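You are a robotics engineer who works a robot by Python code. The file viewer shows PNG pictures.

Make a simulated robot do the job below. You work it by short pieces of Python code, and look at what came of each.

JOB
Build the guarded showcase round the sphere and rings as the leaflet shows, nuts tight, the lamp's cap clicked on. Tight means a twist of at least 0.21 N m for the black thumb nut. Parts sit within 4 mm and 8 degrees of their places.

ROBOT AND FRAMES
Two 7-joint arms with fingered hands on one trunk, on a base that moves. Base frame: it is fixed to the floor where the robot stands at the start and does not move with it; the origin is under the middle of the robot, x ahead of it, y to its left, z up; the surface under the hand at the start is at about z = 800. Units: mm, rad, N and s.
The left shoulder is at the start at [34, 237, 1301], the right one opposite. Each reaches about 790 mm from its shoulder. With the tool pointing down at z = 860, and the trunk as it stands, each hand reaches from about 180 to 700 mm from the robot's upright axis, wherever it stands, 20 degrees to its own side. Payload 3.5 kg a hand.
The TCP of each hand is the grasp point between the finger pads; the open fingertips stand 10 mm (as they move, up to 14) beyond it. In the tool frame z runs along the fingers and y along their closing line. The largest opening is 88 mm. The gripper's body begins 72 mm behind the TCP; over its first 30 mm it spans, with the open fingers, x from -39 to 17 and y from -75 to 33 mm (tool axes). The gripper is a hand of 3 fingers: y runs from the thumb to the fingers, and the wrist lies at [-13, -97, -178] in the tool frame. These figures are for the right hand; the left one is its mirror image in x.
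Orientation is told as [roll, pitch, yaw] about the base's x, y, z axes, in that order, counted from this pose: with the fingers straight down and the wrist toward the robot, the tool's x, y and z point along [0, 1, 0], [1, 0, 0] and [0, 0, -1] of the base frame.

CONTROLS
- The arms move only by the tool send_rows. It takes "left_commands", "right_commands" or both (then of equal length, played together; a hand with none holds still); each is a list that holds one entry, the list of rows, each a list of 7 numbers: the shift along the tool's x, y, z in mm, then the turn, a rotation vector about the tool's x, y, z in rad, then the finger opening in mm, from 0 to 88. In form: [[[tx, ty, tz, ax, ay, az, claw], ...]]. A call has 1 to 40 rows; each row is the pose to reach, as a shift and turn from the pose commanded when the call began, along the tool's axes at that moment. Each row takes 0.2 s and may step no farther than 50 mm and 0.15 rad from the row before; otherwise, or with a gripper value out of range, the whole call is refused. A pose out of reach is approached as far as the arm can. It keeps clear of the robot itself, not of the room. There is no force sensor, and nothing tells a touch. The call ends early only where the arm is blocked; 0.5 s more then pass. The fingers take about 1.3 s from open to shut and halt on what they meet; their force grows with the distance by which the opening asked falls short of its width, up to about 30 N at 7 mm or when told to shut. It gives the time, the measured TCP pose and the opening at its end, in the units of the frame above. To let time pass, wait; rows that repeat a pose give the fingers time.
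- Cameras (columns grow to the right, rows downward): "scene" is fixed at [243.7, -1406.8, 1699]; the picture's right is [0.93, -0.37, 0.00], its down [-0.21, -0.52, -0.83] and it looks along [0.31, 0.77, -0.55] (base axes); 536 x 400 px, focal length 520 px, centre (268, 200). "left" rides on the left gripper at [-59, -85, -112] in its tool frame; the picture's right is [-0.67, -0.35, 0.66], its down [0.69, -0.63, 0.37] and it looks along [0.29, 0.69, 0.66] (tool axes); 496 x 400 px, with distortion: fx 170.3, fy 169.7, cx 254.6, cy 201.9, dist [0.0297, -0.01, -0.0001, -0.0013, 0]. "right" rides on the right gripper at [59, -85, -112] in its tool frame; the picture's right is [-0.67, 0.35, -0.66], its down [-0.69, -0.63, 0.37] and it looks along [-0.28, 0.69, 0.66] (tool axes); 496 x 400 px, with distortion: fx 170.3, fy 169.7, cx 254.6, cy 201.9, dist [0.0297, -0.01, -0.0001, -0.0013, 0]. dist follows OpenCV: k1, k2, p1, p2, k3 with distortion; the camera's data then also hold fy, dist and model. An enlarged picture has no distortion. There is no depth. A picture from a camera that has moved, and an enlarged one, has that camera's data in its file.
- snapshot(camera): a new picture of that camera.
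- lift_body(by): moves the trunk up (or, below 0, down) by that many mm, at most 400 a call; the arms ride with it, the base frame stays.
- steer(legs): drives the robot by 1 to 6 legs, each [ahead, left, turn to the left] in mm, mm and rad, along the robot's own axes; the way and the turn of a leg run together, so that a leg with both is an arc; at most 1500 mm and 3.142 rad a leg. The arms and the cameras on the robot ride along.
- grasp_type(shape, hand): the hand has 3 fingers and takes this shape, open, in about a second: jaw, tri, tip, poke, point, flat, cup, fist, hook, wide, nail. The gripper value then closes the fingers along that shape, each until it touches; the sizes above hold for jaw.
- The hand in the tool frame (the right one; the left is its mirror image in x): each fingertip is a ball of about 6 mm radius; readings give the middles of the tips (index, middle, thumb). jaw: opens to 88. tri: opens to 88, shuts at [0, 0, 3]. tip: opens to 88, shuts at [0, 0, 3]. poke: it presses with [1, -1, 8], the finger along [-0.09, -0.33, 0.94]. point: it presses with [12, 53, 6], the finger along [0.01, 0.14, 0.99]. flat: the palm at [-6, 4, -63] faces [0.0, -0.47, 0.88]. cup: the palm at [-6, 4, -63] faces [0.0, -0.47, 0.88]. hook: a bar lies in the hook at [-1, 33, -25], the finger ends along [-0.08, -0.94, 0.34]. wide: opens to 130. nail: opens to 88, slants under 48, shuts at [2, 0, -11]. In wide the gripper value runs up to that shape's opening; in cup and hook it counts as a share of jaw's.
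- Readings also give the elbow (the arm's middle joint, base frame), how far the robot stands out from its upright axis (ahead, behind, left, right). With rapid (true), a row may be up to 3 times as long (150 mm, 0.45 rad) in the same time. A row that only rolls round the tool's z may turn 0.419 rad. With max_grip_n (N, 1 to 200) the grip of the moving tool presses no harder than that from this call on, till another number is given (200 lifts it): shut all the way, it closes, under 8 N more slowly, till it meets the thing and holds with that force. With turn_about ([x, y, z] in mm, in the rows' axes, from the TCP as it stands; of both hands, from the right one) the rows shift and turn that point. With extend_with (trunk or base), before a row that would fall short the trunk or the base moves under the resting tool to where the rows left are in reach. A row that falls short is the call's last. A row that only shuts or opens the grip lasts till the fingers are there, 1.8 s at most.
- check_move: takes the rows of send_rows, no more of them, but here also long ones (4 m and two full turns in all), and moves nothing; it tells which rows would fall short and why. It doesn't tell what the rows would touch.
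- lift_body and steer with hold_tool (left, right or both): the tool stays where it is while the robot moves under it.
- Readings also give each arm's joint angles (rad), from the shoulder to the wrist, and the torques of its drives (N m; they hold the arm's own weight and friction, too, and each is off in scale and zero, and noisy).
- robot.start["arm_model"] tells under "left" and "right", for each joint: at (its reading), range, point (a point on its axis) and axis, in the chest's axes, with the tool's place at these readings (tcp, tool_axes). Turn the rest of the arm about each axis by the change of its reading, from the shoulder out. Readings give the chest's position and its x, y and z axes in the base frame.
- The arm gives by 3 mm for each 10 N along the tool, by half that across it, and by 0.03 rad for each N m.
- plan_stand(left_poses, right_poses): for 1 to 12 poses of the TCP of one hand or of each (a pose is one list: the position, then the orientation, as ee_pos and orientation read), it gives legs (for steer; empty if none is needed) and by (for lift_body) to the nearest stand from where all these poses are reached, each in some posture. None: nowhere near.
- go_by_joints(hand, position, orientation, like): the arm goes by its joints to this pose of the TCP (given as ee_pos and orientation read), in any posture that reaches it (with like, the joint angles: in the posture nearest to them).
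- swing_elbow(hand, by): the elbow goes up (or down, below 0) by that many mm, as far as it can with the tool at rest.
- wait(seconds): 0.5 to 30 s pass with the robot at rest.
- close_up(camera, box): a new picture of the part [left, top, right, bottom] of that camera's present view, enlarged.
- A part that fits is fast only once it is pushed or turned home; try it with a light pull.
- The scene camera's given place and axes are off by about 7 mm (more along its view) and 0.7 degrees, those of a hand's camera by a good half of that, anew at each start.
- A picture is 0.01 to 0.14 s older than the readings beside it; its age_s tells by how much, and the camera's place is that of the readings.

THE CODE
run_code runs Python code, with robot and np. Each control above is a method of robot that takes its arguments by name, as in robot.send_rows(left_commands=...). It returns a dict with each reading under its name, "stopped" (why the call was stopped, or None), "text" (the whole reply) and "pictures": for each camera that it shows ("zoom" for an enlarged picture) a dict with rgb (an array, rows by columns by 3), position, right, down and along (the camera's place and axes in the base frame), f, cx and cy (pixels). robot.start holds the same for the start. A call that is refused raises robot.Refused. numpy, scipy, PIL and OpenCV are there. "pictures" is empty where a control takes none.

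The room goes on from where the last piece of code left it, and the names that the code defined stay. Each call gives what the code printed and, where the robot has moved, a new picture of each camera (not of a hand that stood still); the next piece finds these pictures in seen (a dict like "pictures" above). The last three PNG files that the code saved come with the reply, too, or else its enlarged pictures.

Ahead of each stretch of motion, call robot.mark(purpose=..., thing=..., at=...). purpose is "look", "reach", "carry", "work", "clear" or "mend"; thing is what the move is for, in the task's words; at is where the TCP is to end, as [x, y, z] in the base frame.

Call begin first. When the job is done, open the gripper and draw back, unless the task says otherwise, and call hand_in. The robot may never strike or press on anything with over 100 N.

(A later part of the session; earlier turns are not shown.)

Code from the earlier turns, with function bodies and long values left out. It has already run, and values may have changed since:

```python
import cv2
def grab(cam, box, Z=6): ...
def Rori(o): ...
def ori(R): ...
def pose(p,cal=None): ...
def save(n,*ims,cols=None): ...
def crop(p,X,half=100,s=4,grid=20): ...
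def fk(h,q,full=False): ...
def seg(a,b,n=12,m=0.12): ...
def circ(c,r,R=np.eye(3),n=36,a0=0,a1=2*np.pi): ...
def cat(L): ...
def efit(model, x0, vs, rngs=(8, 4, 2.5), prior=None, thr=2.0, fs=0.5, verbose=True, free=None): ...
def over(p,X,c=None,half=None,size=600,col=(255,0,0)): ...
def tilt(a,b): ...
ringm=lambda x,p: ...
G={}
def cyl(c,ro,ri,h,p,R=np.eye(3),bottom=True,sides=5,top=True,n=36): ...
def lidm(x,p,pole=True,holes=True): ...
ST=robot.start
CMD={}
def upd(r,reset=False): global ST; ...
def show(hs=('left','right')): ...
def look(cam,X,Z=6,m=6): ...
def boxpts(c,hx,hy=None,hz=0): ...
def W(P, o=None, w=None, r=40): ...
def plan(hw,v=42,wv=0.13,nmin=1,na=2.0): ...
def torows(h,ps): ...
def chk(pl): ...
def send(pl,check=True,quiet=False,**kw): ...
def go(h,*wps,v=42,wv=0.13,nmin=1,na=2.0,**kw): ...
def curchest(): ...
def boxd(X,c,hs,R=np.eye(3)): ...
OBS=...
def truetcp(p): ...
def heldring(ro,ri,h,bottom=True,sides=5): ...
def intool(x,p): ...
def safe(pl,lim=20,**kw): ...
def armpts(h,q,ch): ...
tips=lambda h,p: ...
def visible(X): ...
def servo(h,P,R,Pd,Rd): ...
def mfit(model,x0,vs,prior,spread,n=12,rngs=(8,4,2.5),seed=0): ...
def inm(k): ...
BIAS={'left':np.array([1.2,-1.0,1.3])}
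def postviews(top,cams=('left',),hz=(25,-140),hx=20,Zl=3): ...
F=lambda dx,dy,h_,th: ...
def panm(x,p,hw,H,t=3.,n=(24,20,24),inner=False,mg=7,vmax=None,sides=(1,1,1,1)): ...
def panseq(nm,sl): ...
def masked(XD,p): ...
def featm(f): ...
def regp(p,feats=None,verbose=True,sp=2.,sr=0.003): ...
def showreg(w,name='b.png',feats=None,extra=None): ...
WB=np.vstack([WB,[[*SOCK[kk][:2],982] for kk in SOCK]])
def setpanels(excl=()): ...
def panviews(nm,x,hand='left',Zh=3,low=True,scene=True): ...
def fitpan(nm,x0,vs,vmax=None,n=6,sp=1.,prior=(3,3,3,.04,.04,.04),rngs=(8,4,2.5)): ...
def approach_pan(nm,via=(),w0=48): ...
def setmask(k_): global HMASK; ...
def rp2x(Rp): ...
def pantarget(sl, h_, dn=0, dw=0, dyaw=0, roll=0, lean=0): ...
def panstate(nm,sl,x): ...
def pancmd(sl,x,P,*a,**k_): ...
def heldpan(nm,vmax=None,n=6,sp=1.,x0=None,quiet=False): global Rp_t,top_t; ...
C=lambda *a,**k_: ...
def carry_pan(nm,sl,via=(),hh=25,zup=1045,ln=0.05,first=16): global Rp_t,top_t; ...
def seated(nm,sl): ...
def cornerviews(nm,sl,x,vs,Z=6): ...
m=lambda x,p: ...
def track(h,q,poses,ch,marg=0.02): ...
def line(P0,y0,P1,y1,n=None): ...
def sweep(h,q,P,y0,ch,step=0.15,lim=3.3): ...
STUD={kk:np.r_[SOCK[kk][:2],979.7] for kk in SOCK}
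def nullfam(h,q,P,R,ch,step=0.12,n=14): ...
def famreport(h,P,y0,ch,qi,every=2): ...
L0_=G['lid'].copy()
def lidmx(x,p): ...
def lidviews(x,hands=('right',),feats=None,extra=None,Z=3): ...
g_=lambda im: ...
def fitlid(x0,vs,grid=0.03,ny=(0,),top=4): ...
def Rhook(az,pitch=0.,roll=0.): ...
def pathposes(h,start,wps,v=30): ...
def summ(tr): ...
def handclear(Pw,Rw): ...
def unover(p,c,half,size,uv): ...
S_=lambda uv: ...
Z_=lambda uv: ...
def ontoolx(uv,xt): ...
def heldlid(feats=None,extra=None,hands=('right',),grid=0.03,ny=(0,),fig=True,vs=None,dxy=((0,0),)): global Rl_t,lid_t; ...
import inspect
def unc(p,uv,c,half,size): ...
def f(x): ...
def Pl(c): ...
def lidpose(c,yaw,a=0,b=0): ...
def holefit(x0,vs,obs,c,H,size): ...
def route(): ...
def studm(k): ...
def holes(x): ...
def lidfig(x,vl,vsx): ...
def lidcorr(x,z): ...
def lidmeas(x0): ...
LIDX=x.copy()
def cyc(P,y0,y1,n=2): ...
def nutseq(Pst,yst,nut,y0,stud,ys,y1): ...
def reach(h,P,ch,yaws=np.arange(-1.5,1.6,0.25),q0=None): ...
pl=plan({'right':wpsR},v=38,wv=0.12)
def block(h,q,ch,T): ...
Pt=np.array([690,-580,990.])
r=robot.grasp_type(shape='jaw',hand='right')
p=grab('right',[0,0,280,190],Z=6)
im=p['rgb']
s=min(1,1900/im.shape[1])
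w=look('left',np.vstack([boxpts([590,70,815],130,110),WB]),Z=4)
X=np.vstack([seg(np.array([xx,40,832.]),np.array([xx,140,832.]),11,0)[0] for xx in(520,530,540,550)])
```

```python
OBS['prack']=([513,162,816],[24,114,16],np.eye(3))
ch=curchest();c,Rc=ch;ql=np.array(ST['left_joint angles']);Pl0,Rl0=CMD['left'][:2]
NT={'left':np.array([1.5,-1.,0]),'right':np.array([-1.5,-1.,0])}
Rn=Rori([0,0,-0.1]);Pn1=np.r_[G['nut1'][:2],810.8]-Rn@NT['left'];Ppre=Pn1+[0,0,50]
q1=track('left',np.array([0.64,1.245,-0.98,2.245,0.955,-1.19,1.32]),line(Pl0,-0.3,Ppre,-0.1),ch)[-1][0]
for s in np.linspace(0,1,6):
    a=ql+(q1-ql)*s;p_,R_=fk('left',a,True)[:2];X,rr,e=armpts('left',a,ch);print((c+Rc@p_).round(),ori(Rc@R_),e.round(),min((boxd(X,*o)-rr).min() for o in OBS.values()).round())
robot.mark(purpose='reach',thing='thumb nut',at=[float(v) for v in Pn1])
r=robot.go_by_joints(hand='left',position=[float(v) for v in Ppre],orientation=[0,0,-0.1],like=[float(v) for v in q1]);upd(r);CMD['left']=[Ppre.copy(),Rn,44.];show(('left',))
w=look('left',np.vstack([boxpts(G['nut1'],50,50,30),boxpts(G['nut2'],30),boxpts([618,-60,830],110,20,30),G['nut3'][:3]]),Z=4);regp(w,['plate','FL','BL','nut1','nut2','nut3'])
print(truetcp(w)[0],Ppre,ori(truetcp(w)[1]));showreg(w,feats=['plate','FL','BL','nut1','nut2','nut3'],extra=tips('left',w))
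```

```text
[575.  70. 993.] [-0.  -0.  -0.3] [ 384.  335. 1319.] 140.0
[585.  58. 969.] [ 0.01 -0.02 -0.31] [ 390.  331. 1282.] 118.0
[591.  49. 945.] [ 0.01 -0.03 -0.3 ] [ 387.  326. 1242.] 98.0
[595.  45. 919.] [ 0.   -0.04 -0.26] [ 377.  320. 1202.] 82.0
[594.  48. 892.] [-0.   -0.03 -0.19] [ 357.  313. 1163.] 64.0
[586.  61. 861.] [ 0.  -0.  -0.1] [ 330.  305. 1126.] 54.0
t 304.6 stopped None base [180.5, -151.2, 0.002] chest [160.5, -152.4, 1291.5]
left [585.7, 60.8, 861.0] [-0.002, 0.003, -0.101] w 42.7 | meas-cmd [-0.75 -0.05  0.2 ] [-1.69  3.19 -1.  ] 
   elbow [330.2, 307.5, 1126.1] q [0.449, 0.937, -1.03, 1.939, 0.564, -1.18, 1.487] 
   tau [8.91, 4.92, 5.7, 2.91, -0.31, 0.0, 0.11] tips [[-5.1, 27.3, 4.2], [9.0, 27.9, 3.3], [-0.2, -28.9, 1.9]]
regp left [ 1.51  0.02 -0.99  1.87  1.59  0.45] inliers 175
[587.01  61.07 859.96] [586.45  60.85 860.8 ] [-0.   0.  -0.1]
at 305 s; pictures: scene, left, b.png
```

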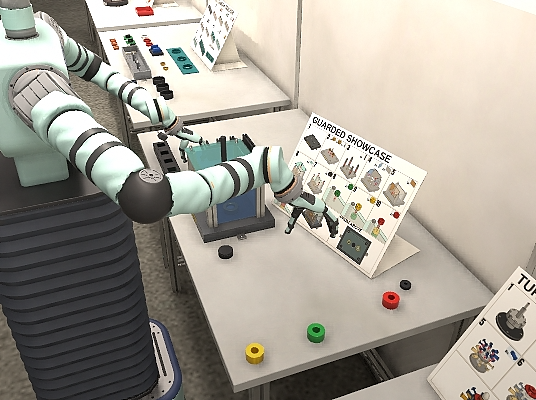

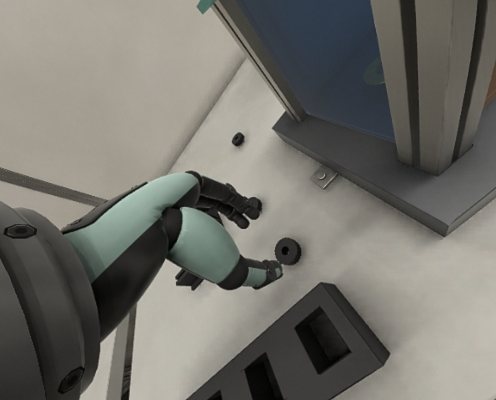

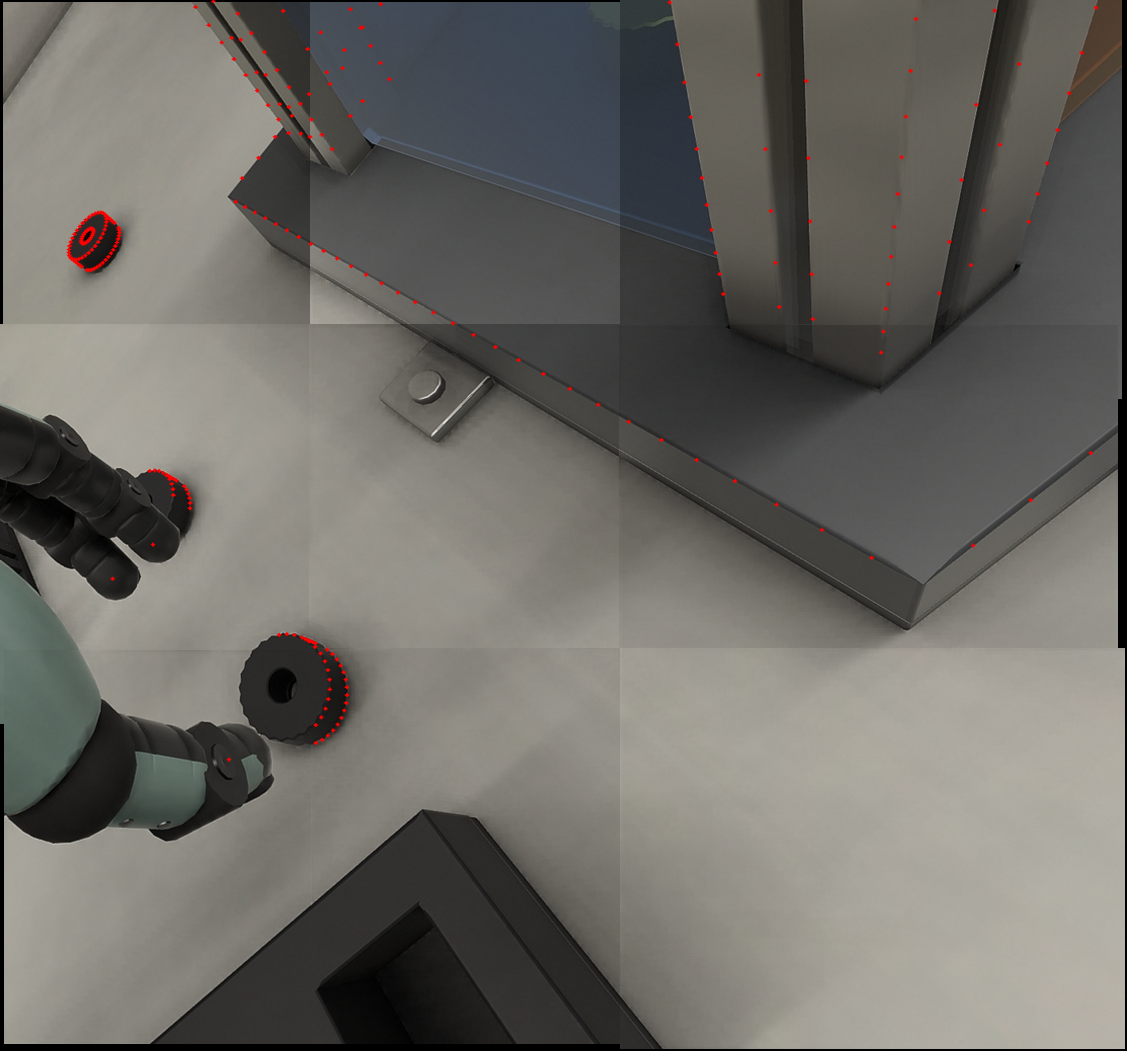

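```python
Pc=Pn1+[-0.5,-0.2,0.9]
go('left',W(Pc,Rn,41),v=20,quiet=True)
send({'left':[(Pc,Rn,0.)]},max_grip_n=12)
def nutm(x,p): return cyl(x[:3],13.75,4.35,9.15,p,tilt(x[3],x[4]))
w=look('left',np.vstack([boxpts(G['nut1'],50,50,30),boxpts(G['nut2'],30),boxpts([618,-60,830],110,20,30),G['nut3'][:3]]),Z=4);regp(w,['plate','FL','BL','nut2','nut3'])
w6=look('left',boxpts(G['nut1'],25,25,15),Z=6);w6['dp']=w['dp']
x=efit(nutm,np.r_[G['nut1'][:3],0,0],[w6],prior=[3,3,1,.05,.05],rngs=(14,8,4,2.5));print(truetcp(w)[0],intool(x,w6))
save('a.png',over(w6,np.vstack([nutm(x,w6)[0],tips('left',w6)]),c=x[:3],half=190,size=900))
```

```text
1 rows
t 307.0 stopped None base [180.5, -151.2, 0.002] chest [160.4, -152.4, 1291.5]
left [584.8, 59.1, 812.4] [0.0, 0.003, -0.101] w 20.6 | meas-cmd [-1.15 -1.55  0.7 ] [ 0.3   2.98 -1.  ] 
   elbow [320.6, 289.3, 1101.7] q [0.407, 0.852, -1.058, 1.782, 0.431, -1.054, 1.457] 
   tau [9.82, 4.67, 5.79, 2.28, -0.27, 0.24, 0.18] tips [[-4.8, 11.9, 3.1], [9.1, 17.5, 3.4], [-0.2, -16.9, 2.3]]
regp left [ 1.77  0.2   0.6   4.43  5.23 -1.3 ] inliers 143
fit [583.7316  64.0157 814.5105  -0.1025  -0.0841] inl [(47, 88)] in1px 0.70 med 0.45
[586.05  59.68 812.76] (array([ 4.09, -2.76, -1.72]), array([ 0.1 , -0.1 , -0.99]))
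at 307 s; pictures: scene, left, a.png
```

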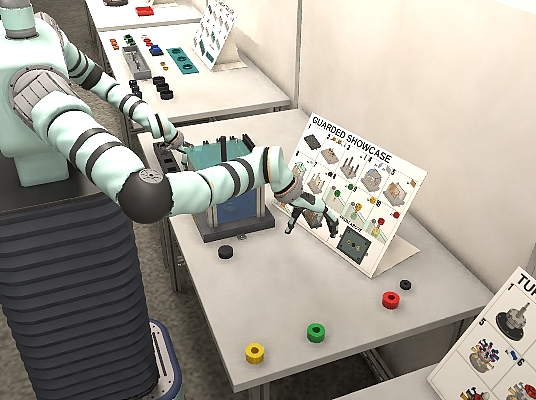

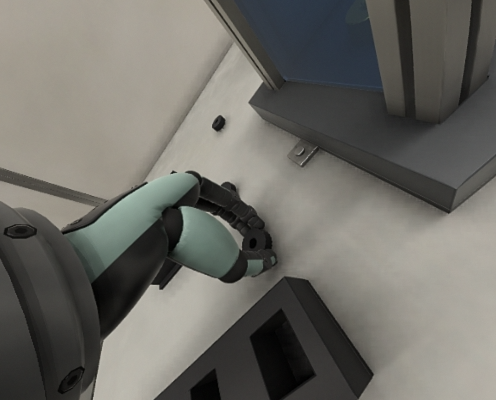

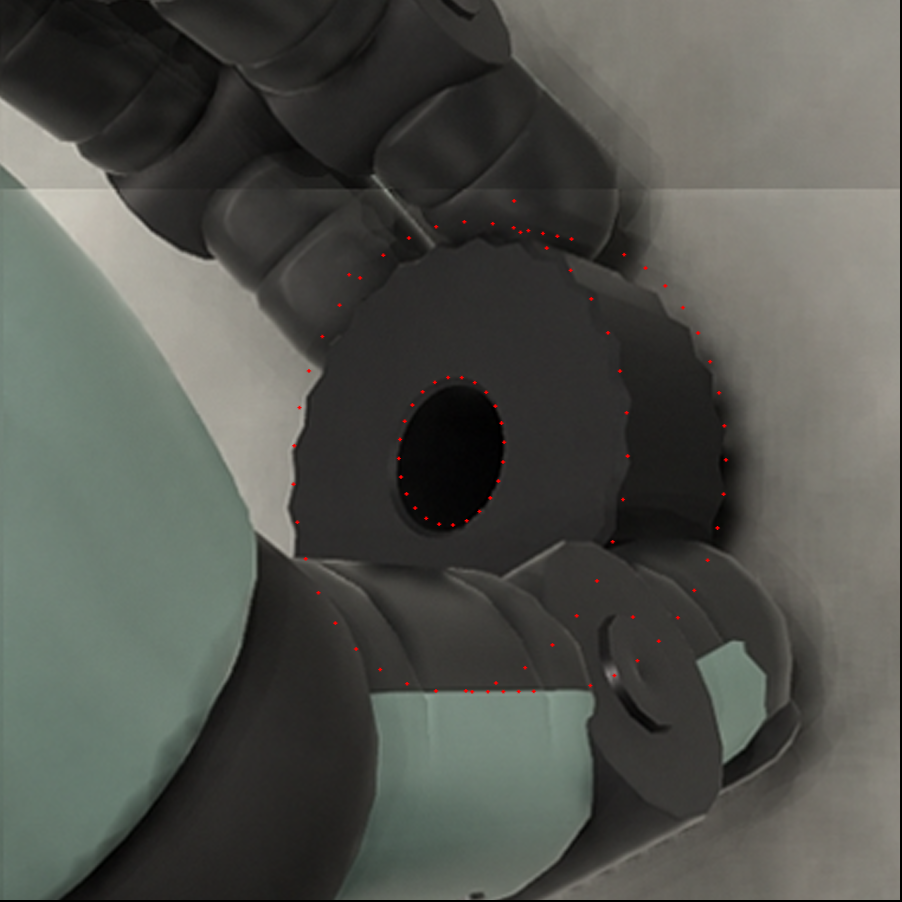

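```python
def thumbmask(XD,p,h='left'):
    # hide points behind the thumb of the hand that carries the camera
    X,D=XD
    if p['cam']=='scene': return X,D
    P,R=truetcp(p);t=np.array(ST[p['cam']+'_fingertips'][2]);o,_=pose(p);X=X.copy();hid=np.zeros(len(X),bool)
    for dz,dy,r_ in[(0,0,6.5),(-6,-1,7),(-12,-3,8),(-18,-5,8),(-26,-8,8.5),(-34,-11,10),(-42,-13,12)]:
        cc=P+R@(t+[0,dy,dz]);d=(X-o)/np.linalg.norm(X-o,axis=1,keepdims=True);s=d@(cc-o)
        hid|=(np.linalg.norm(cc-o-s[:,None]*d,axis=1)<r_)&(s<np.linalg.norm(X-o,axis=1)+3)
    X[hid]=o+np.array([0,0,1e4]);return X,D
def nutm(x,p): return thumbmask(cyl(x[:3],13.72,4.35,9.15,p,tilt(x[3],x[4]),n=60),p)
for pri in([3,3,0,0,0],[3,3,2,.05,.05]):
    x=mfit(nutm,np.r_[G['nut1'][:3],0,0],[w6],pri,np.array([2,2,0,0,0]),n=14,rngs=(14,8,4,2.5));print(intool(x,w6))
    save('a.png' if pri[2]==0 else 'b.png',over(w6,np.vstack([visible(nutm(x,w6)[0]),tips('left',w6)]),c=x[:3],half=190,size=900))
```

```text
fit [584.9542  65.2835 812.6155   0.       0.    ] inl [(53, 140)] in1px 0.79 med 0.42
scores [41, 41, 40, 40, 26, 14, 14, 14, 13, 12, 10, 10, 9, 7]
(array([ 5.47, -1.66,  0.18]), array([ 0.  , -0.01, -1.  ]))
fit [582.7161  63.8263 815.4415  -0.0172   0.0289] inl [(54, 140)] in1px 0.89 med 0.22
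scores [41, 30, 28, 21, 17, 17, 16, 15, 12, 12, 11, 10, 7, 6]
(array([ 3.8 , -3.76, -2.64]), array([ 0.02,  0.02, -1.  ]))
at 307 s; pictures: a.png, b.png
```

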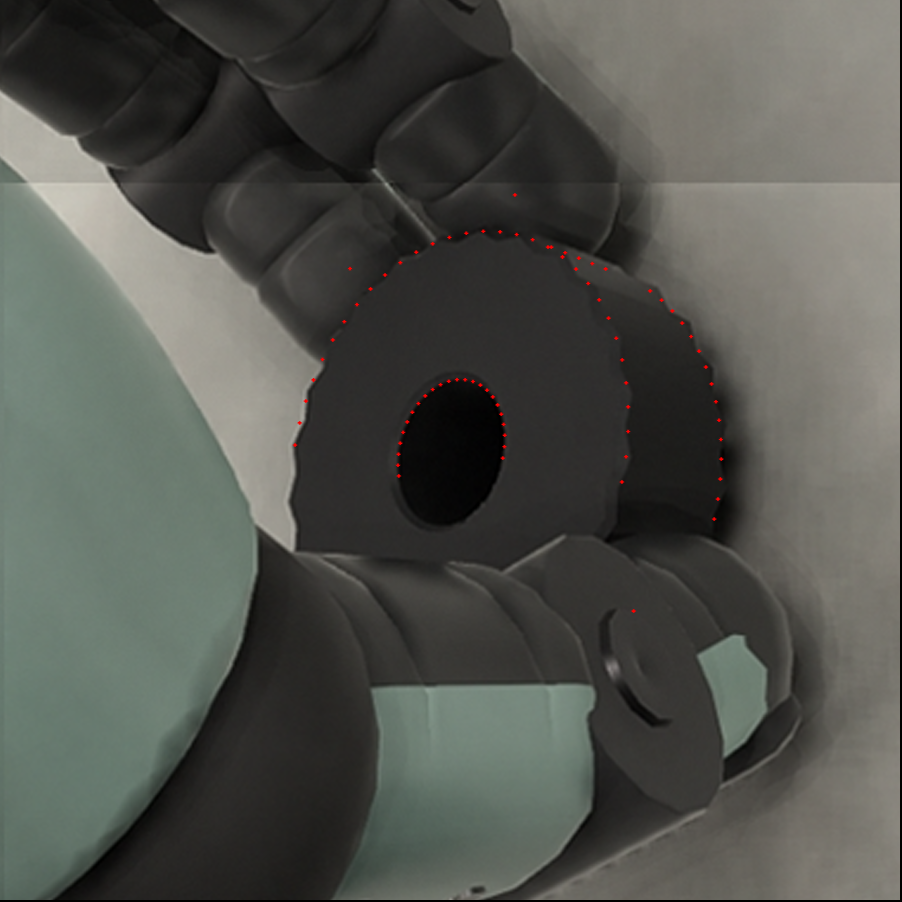

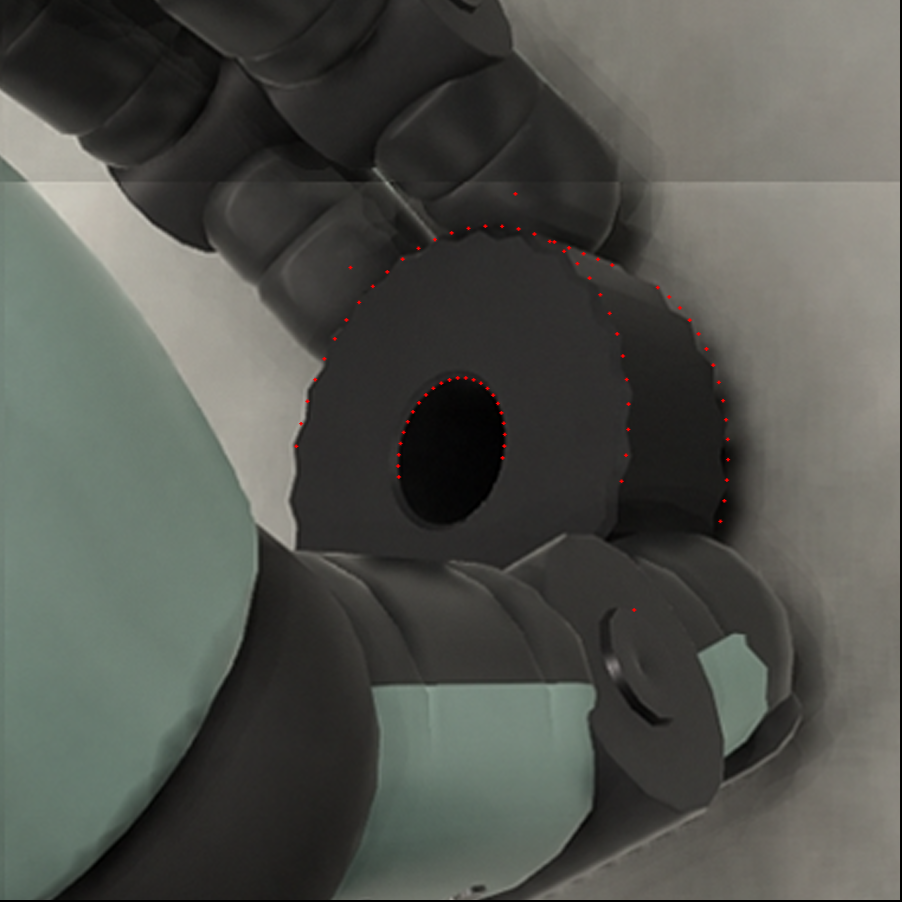

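```python
robot.mark(purpose='mend',thing='thumb nut',at=[585.9,64.4,811.5])
x=efit(nutm,np.r_[584.95,65.28,812.6,0,0],[w6],prior=[3,3,0,0,0],rngs=(3,2))
P,R=truetcp(w6);Pd=np.r_[x[:2],811.7]-Rn@[0.7,-1,0];Pc2,Rc2=servo('left',P,Rn,Pd,Rn)
send({'left':[(Pc,Rn,36.),(Pc+(Pc2-Pc)*0.6,Rn,38.),(Pc2,Rn,38.)]},max_grip_n=6)
def nutlook(h,c,feats,box,Z=4):
    w=look(h,box,Z=Z);regp(w,feats);w6=look(h,boxpts(c,25,25,15),Z=6);w6['dp']=w['dp'];return w6
BX1=np.vstack([boxpts(G['nut1'],50,50,30),boxpts(G['nut2'],30),boxpts([618,-60,830],110,20,30),G['nut3'][:3]])
w6=nutlook('left',x[:3],['plate','FL','BL','nut2','nut3'],BX1)
x=mfit(nutm,x,[w6],[3,3,0,0,0],np.array([1.5,1.5,0,0,0]),n=10,rngs=(14,8,4,2.5));print(truetcp(w6)[0],intool(x,w6))
save('a.png',over(w6,np.vstack([visible(nutm(x,w6)[0]),tips('left',w6)]),c=x[:3],half=190,size=700))
```

```text
fit [584.9663  65.2958 812.6      0.       0.    ] inl [(54, 140)] in1px 0.80 med 0.39
3 rows
t 308.8 stopped None base [180.5, -151.2, 0.002] chest [160.4, -152.3, 1291.5]
left [584.9, 63.7, 811.6] [0.0, 0.003, -0.101] w 38.8 | meas-cmd [-0.9  -1.77  0.96] [ 0.3   2.98 -1.  ] 
   elbow [321.2, 291.6, 1102.9] q [0.403, 0.864, -1.056, 1.785, 0.431, -1.042, 1.454] 
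   tau [9.64, 5.81, 5.95, 2.92, -0.31, 0.23, 0.1] tips [[-5.5, 25.3, 3.2], [10.1, 25.0, 2.2], [1.0, -25.1, 1.9]]
regp left [-0.29  0.89  1.23  2.81  3.11  0.72] inliers 149
fit [583.6724  65.0759 812.6      0.       0.    ] inl [(88, 140)] in1px 0.77 med 0.45
scores [69, 67, 65, 65, 64, 64, 62, 62, 62, 61]
[584.23  64.97 812.7 ] (array([ 0.05, -0.56,  0.1 ]), array([ 0.  , -0.01, -1.  ]))
at 309 s; pictures: scene, left, a.png
```

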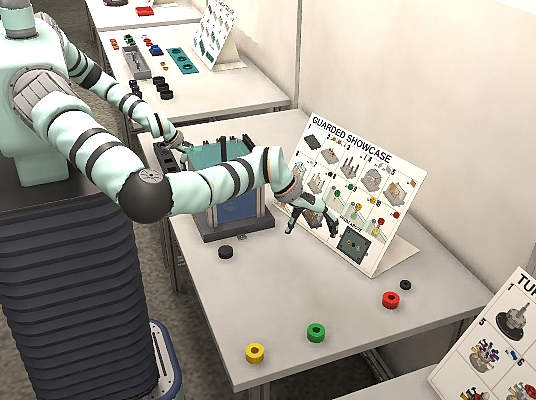

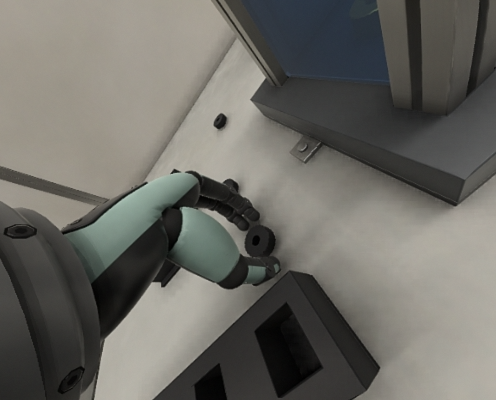

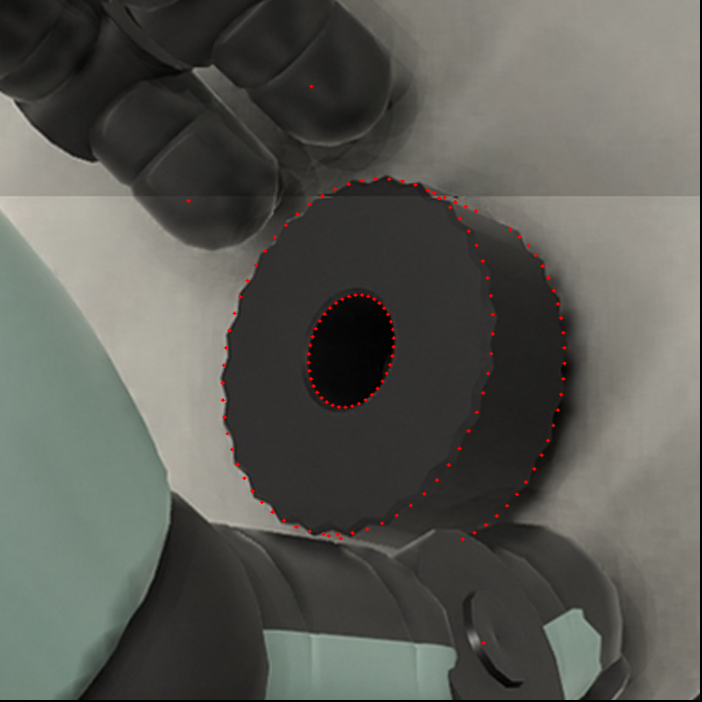

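```python
send({'left':[(Pc2,Rn,0.)]},max_grip_n=6)
w6=nutlook('left',x[:3],['plate','FL','BL','nut2','nut3'],BX1)
x=mfit(nutm,x,[w6],[3,3,0,0,0],np.array([1.5,1.5,0,0,0]),n=10,rngs=(14,8,4,2.5));print(truetcp(w6)[0],intool(x,w6))
save('a.png',over(w6,np.vstack([visible(nutm(x,w6)[0]),tips('left',w6)]),c=x[:3],half=190,size=700))
```

```text
1 rows
t 310.1 stopped None base [180.5, -151.2, 0.002] chest [160.4, -152.4, 1291.5]
left [585.0, 63.8, 811.6] [0.0, 0.003, -0.101] w 25.8 | meas-cmd [-0.8  -1.67  0.96] [ 0.3   2.98 -1.  ] 
   elbow [321.2, 291.6, 1102.9] q [0.403, 0.864, -1.056, 1.785, 0.431, -1.042, 1.454] 
   tau [9.52, 5.09, 5.56, 2.26, -0.26, 0.25, 0.15] tips [[-4.6, 17.1, 3.1], [8.6, 17.4, 2.1], [0.2, -17.8, 1.9]]
regp left [-0.3   1.03  1.52  2.08  3.62  0.19] inliers 137
fit [585.7751  65.3542 812.6      0.       0.    ] inl [(74, 140)] in1px 0.82 med 0.30
scores [61, 60, 59, 58, 58, 57, 56, 56, 15, 10]
[584.28  65.08 812.9 ] (array([0.42, 1.46, 0.29]), array([ 0.  , -0.01, -1.  ]))
at 310 s; pictures: scene, left, a.png
```

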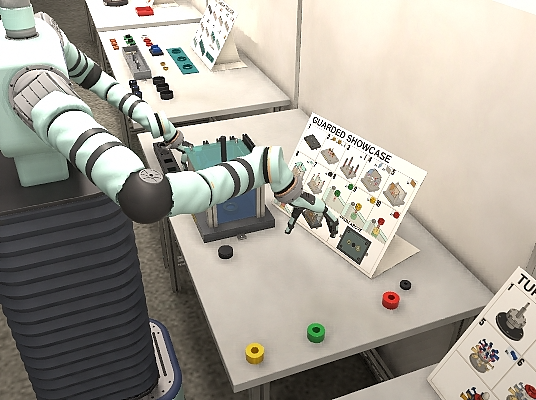

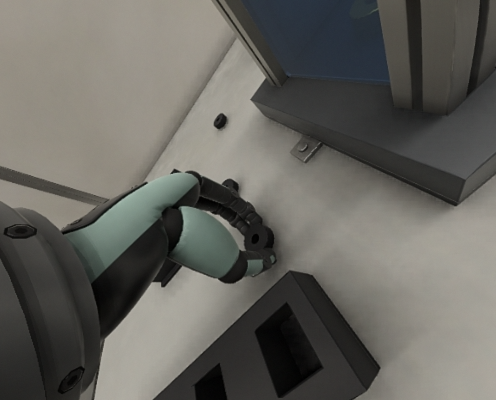

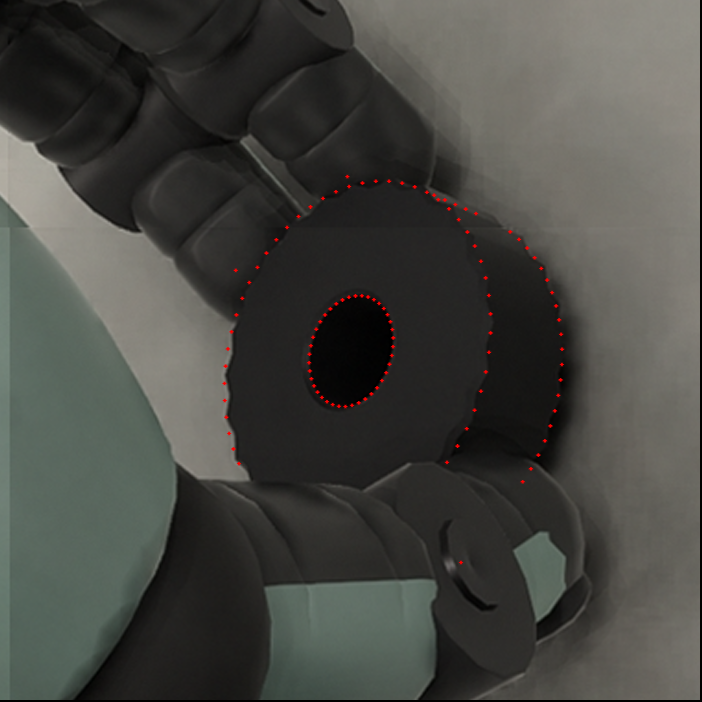

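```python
nt=np.array([0.5,1.0,0.]);Rs=Rori([0,0,0.1]);Ph_=STUD['FL']+[0,0,12.5+9]-Rs@nt
robot.mark(purpose='carry',thing='thumb nut',at=[float(v) for v in Ph_-[0,0,15]])
pl=plan({'left':[W(Pc2+[0,0,25],Rn,0,10),W(Pc2+[-8,-10,205],-0.02,0,70),W(Ph_+[0,20,12],Rs,0,20),W(Ph_,Rs,0)]},v=36,na=3)
safe(pl,lim=15,max_grip_n=6)
def nutstud(h,k,feats,x0=None,fig=True,box=None):
    S=STUD[k];setmask('shut');w=look(h,np.vstack([boxpts(S,60,60,40),boxpts([618,-169,900],100,130,80)]) if box is None else box,Z=4);regp(w,feats)
    w6=look(h,boxpts(S+[0,0,5],28,28,28),Z=6);w6['dp']=w['dp'];s6=look('scene',boxpts(S+[0,0,10],35,35,35))
    return w,w6,s6
G['lid']=None
lidfeat=lambda p: masked(lidm(np.r_[LIDX[:6],L0_[6:]],p,holes=False),p)
LIDX=np.array([619.4,-168.37,966.0,-0.0209,0,0])
w,w6,s6=nutstud('left','FL',['plate','FL','FR','BL',lidfeat])
showreg(w,feats=['plate','FL','FR','BL',lidfeat])
P,R=truetcp(w6);x0=np.r_[P+R@nt,0,0];print(P)
save('a.png',over(w6,np.vstack([visible(nutm(x0,w6)[0]),circ(STUD['FL'],3.1,np.eye(3),10)[0]]),c=STUD['FL']+[0,0,10],half=220,size=900),over(s6,np.vstack([visible(nutm(x0,s6)[0]),circ(STUD['FL'],3.1,np.eye(3),10)[0]]),c=STUD['FL']+[0,0,10],half=70,size=900))
```

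```text
left end elbow [ 417.24  212.56 1113.65] q [ 0.74  0.61 -1.04  2.24  1.16 -2.32  2.3 ] bad [] column 122 
   near: {'lid': (55, 1, 'cam'), 'prack': (50, 0, 'palm')}
11 rows
t 313.1 stopped None base [180.5, -151.2, 0.002] chest [160.6, -153.2, 1291.3]
left [548.3, -65.7, 1001.0] [-0.001, 0.001, 0.098] w 22.9 | meas-cmd [-1.07  2.42 -0.2 ] [-1.09  0.9  -2.  ] 
   elbow [413.1, 215.5, 1109.5] q [0.719, 0.607, -1.023, 2.26, 1.161, -2.342, 2.297] 
   tau [12.06, 2.97, 5.62, 2.61, -0.36, -0.13, 0.08] tips [[-4.6, 17.1, 3.1], [9.4, 17.0, 3.1], [0.1, -17.0, 1.9]]
regp left [-0.32  1.43 -1.54 -1.93  1.52  0.64] inliers 201
[547.76 -64.44 999.2 ]
at 313 s; pictures: scene, left, b.png, a.png
```

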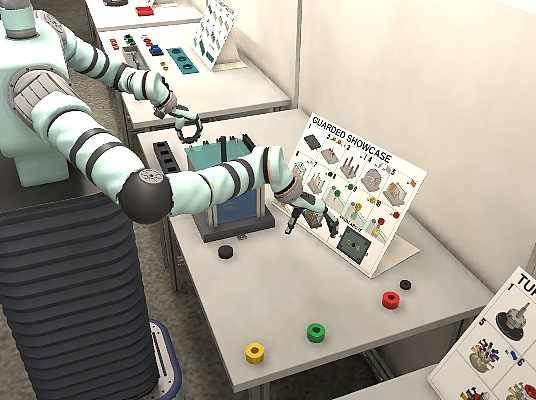

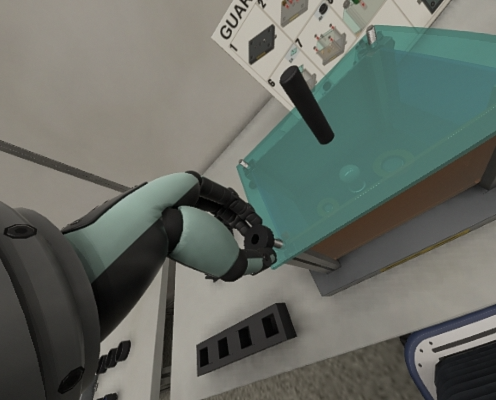

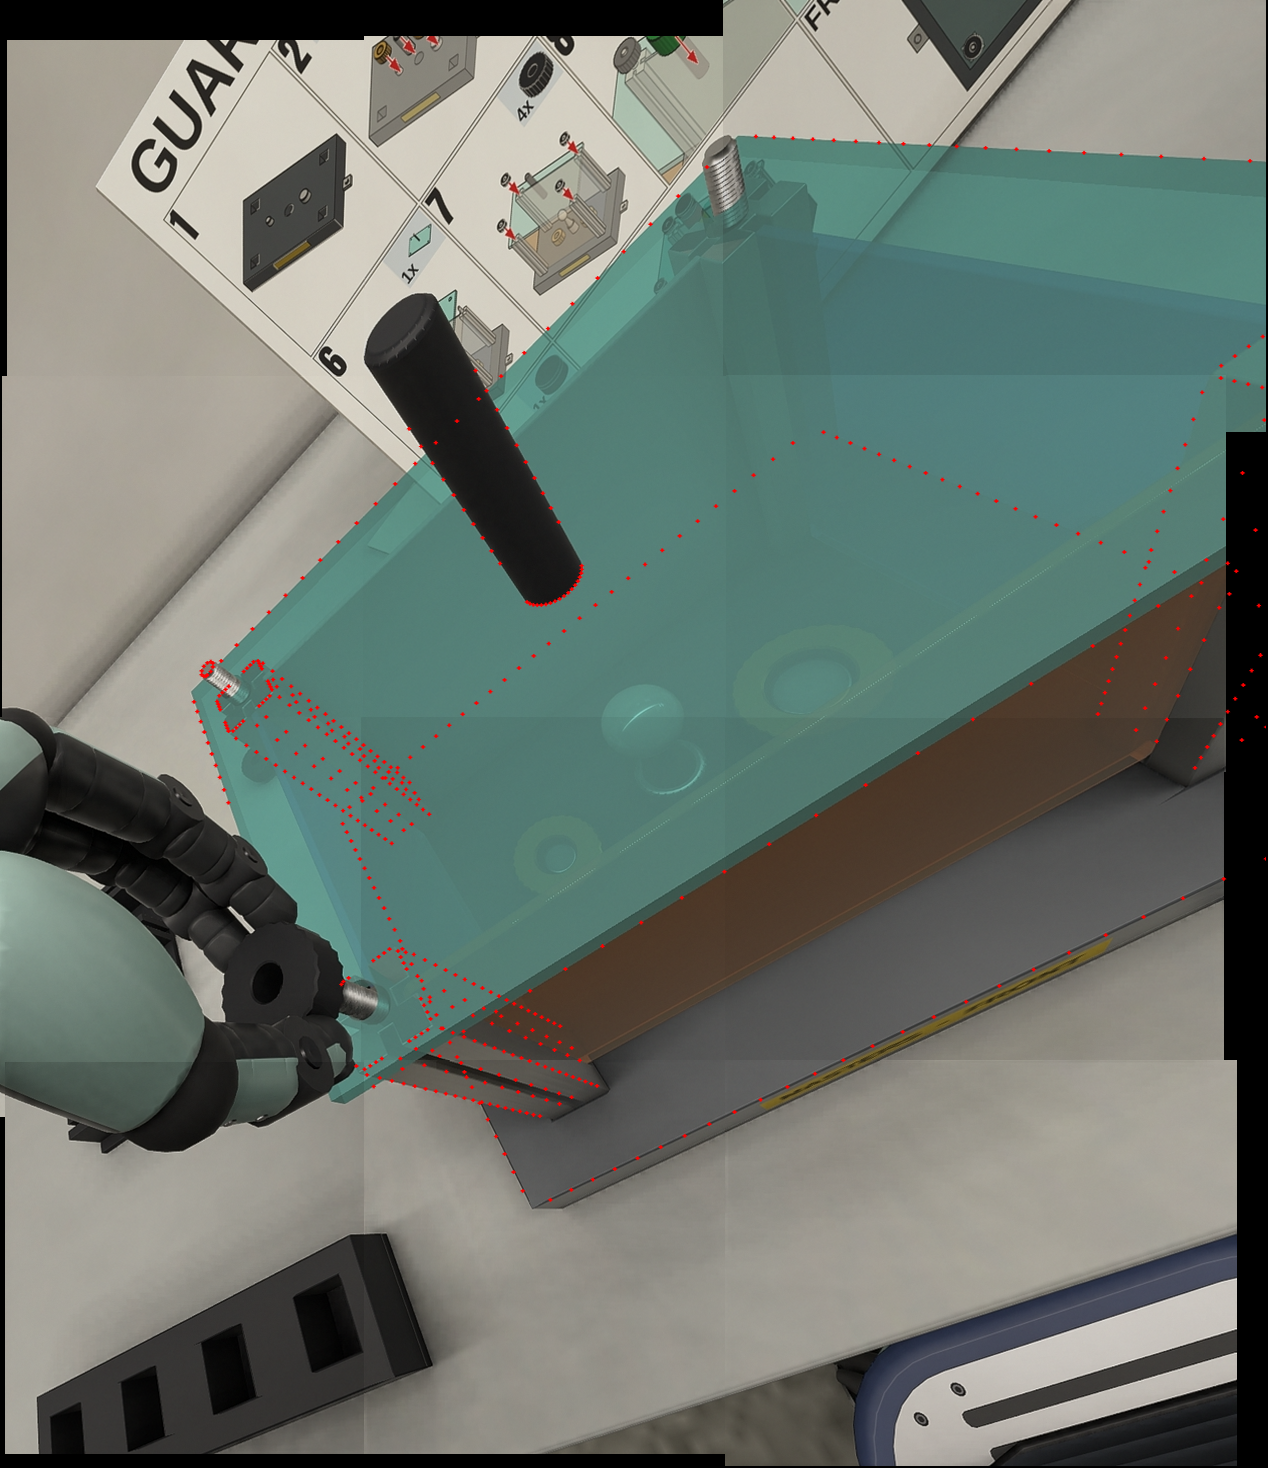

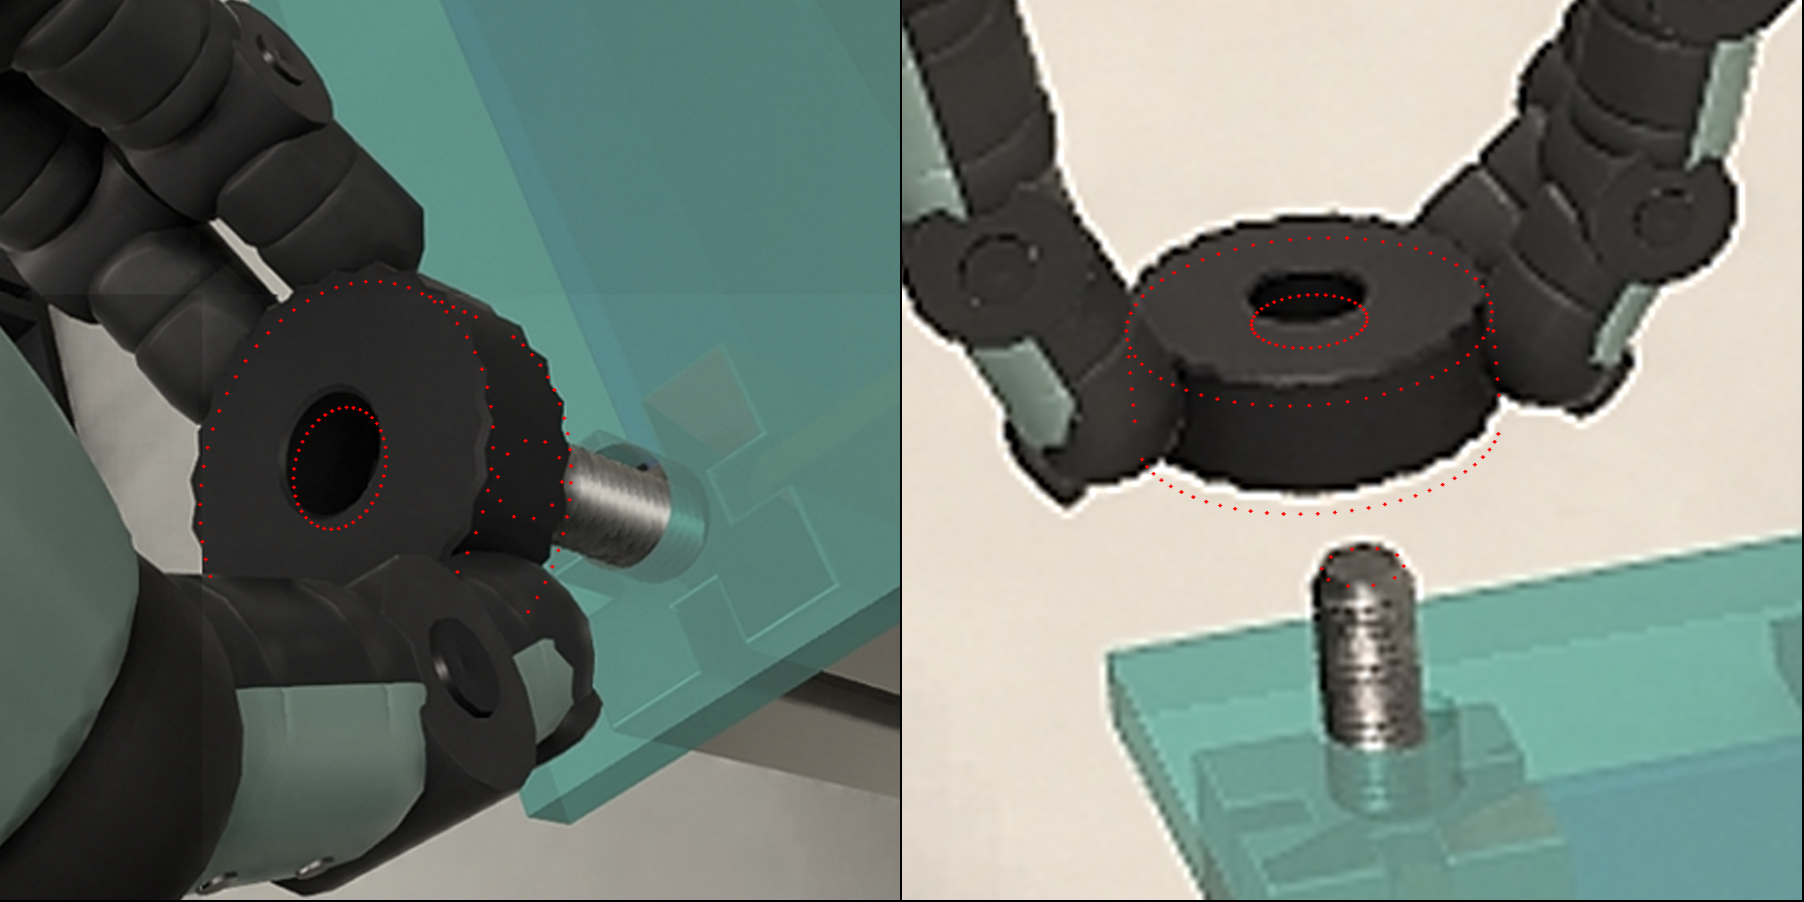

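```python
def nutm(x,p): return thumbmask(cyl(x[:3],13.72,4.35,9.15,p,tilt(x[3],x[4]),n=60),p)
def studm2(x,p,ztop=977.5):
    L=[cyl(np.r_[x[:2],ztop],3.95,0,ztop-966,p,top=False,bottom=False,sides=14)]
    return cat(L)
def nutrel(w6,s6,k,x0,fig=True,ztop=977.5):
    x=mfit(nutm,x0,[w6,s6],[3,3,3,.04,.04],np.array([1.2,1.2,1.5,0,0]),n=10,rngs=(12,7,4,2.5))
    sx=efit(lambda y,p: studm2(y,p,ztop),STUD[k][:2],[w6,s6],prior=[1,1],rngs=(5,3,2))
    ax=tilt(x[3],x[4])[:,2];print('nut top',x[:3],'tilt',x[3:]*1e3,'stud',sx,'nut mouth - stud',x[:3]-12.5*ax-np.r_[sx,979.7],'in tool',intool(x,w6)[0])
    if fig: save('a.png',*[over(p,np.vstack([visible(nutm(x,p)[0]),studm2(sx,p,ztop)[0]]),c=STUD[k]+[0,0,8],half=hf,size=800) for p,hf in((w6,220),(s6,75))])
    return x,sx
x,sx=nutrel(w6,s6,'FL',x0+[0,0,1.5,0,0])
print([k for k in ST if 'allow' in k],ST["left joints allow a turn about the tool's z of"])
ql=np.array(ST['left_joint angles']);ch=curchest()
print(sweep('left',ql,np.r_[STUD['FL'][:2],985],0.1,ch,lim=4.2))
```

```text
fit [ 548.041   -65.6256 1002.1188    0.0009    0.0033] inl [(82, 140), (117, 140)] in1px 0.86 med 0.26
scores [166, 165, 165, 164, 164, 163, 163, 163, 161, 50]
fit [550.1399 -67.3711] inl [(27, 28), (23, 28)] in1px 1.00 med 0.18
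nut top [ 548.04  -65.63 1002.12] tilt [0.89 3.25] stud [550.14 -67.37] nut mouth - stud [-2.14  1.76  9.92] in tool [-1.21  0.15 -2.91]
["left joints allow a turn about the tool's z of"] [5.76, -0.175]
[(np.float64(0.4), 'ik'), (np.float64(-3.95), 'end')]
at 313 s; pictures: a.png
```

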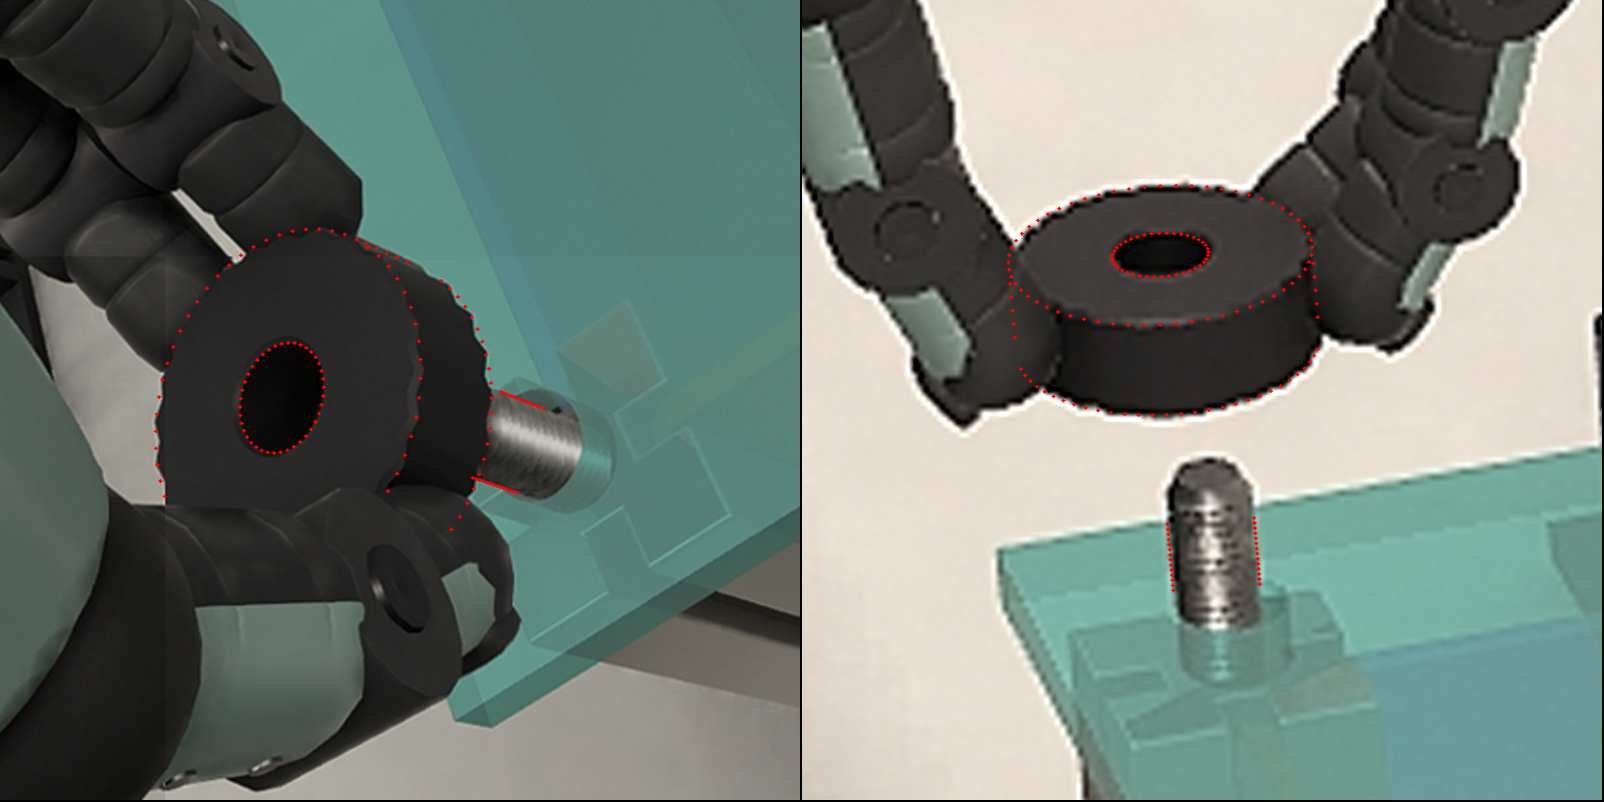

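```python
def nutmeas(h,k,feats,xg,**kw):
    w,w6,s6=nutstud(h,k,feats);x,sx=nutrel(w6,s6,k,np.array(xg,float),**kw);return x,sx,w6,s6
FFL=['plate','FL','FR','BL',lidfeat]
Pc=CMD['left'][0]+[2.1,-1.9,-9.0]
go('left',W(Pc,Rs,0),v=6,max_grip_n=6)
x,sx,w6,s6=nutmeas('left','FL',FFL,[550.2,-67.4,993,0,0],ztop=974)
```

```text
3 rows
t 314.1 stopped None base [180.5, -151.2, 0.002] chest [160.6, -153.2, 1291.3]
left [550.5, -70.2, 990.9] [-0.001, -0.001, 0.098] w 22.9 | meas-cmd [-0.97 -0.18 -1.3 ] [-0.9  -1.09 -2.  ] 
   elbow [410.5, 211.2, 1107.6] q [0.716, 0.599, -1.042, 2.231, 1.112, -2.299, 2.271] 
   tau [11.71, 1.89, 5.37, 2.48, -0.4, -0.02, 0.1] tips [[-4.6, 17.1, 3.1], [9.4, 17.0, 3.1], [0.1, -17.0, 1.9]]
regp left [-0.44  1.24 -0.74 -1.41  0.28 -0.47] inliers 201
fit [550.1781 -69.0623 992.7453   0.0034   0.0047] inl [(82, 140), (117, 140)] in1px 0.85 med 0.26
scores [164, 163, 162, 161, 160, 160, 160, 159, 117, 110]
fit [550.3149 -66.6954] inl [(8, 28), (26, 28)] in1px 0.97 med 0.27
nut top [550.18 -69.06 992.75] tilt [3.42 4.69] stud [550.31 -66.7 ] nut mouth - stud [-0.2  -2.32  0.55] in tool [ 0.07  0.13 -2.7 ]
at 314 s; pictures: scene, left, a.png
```

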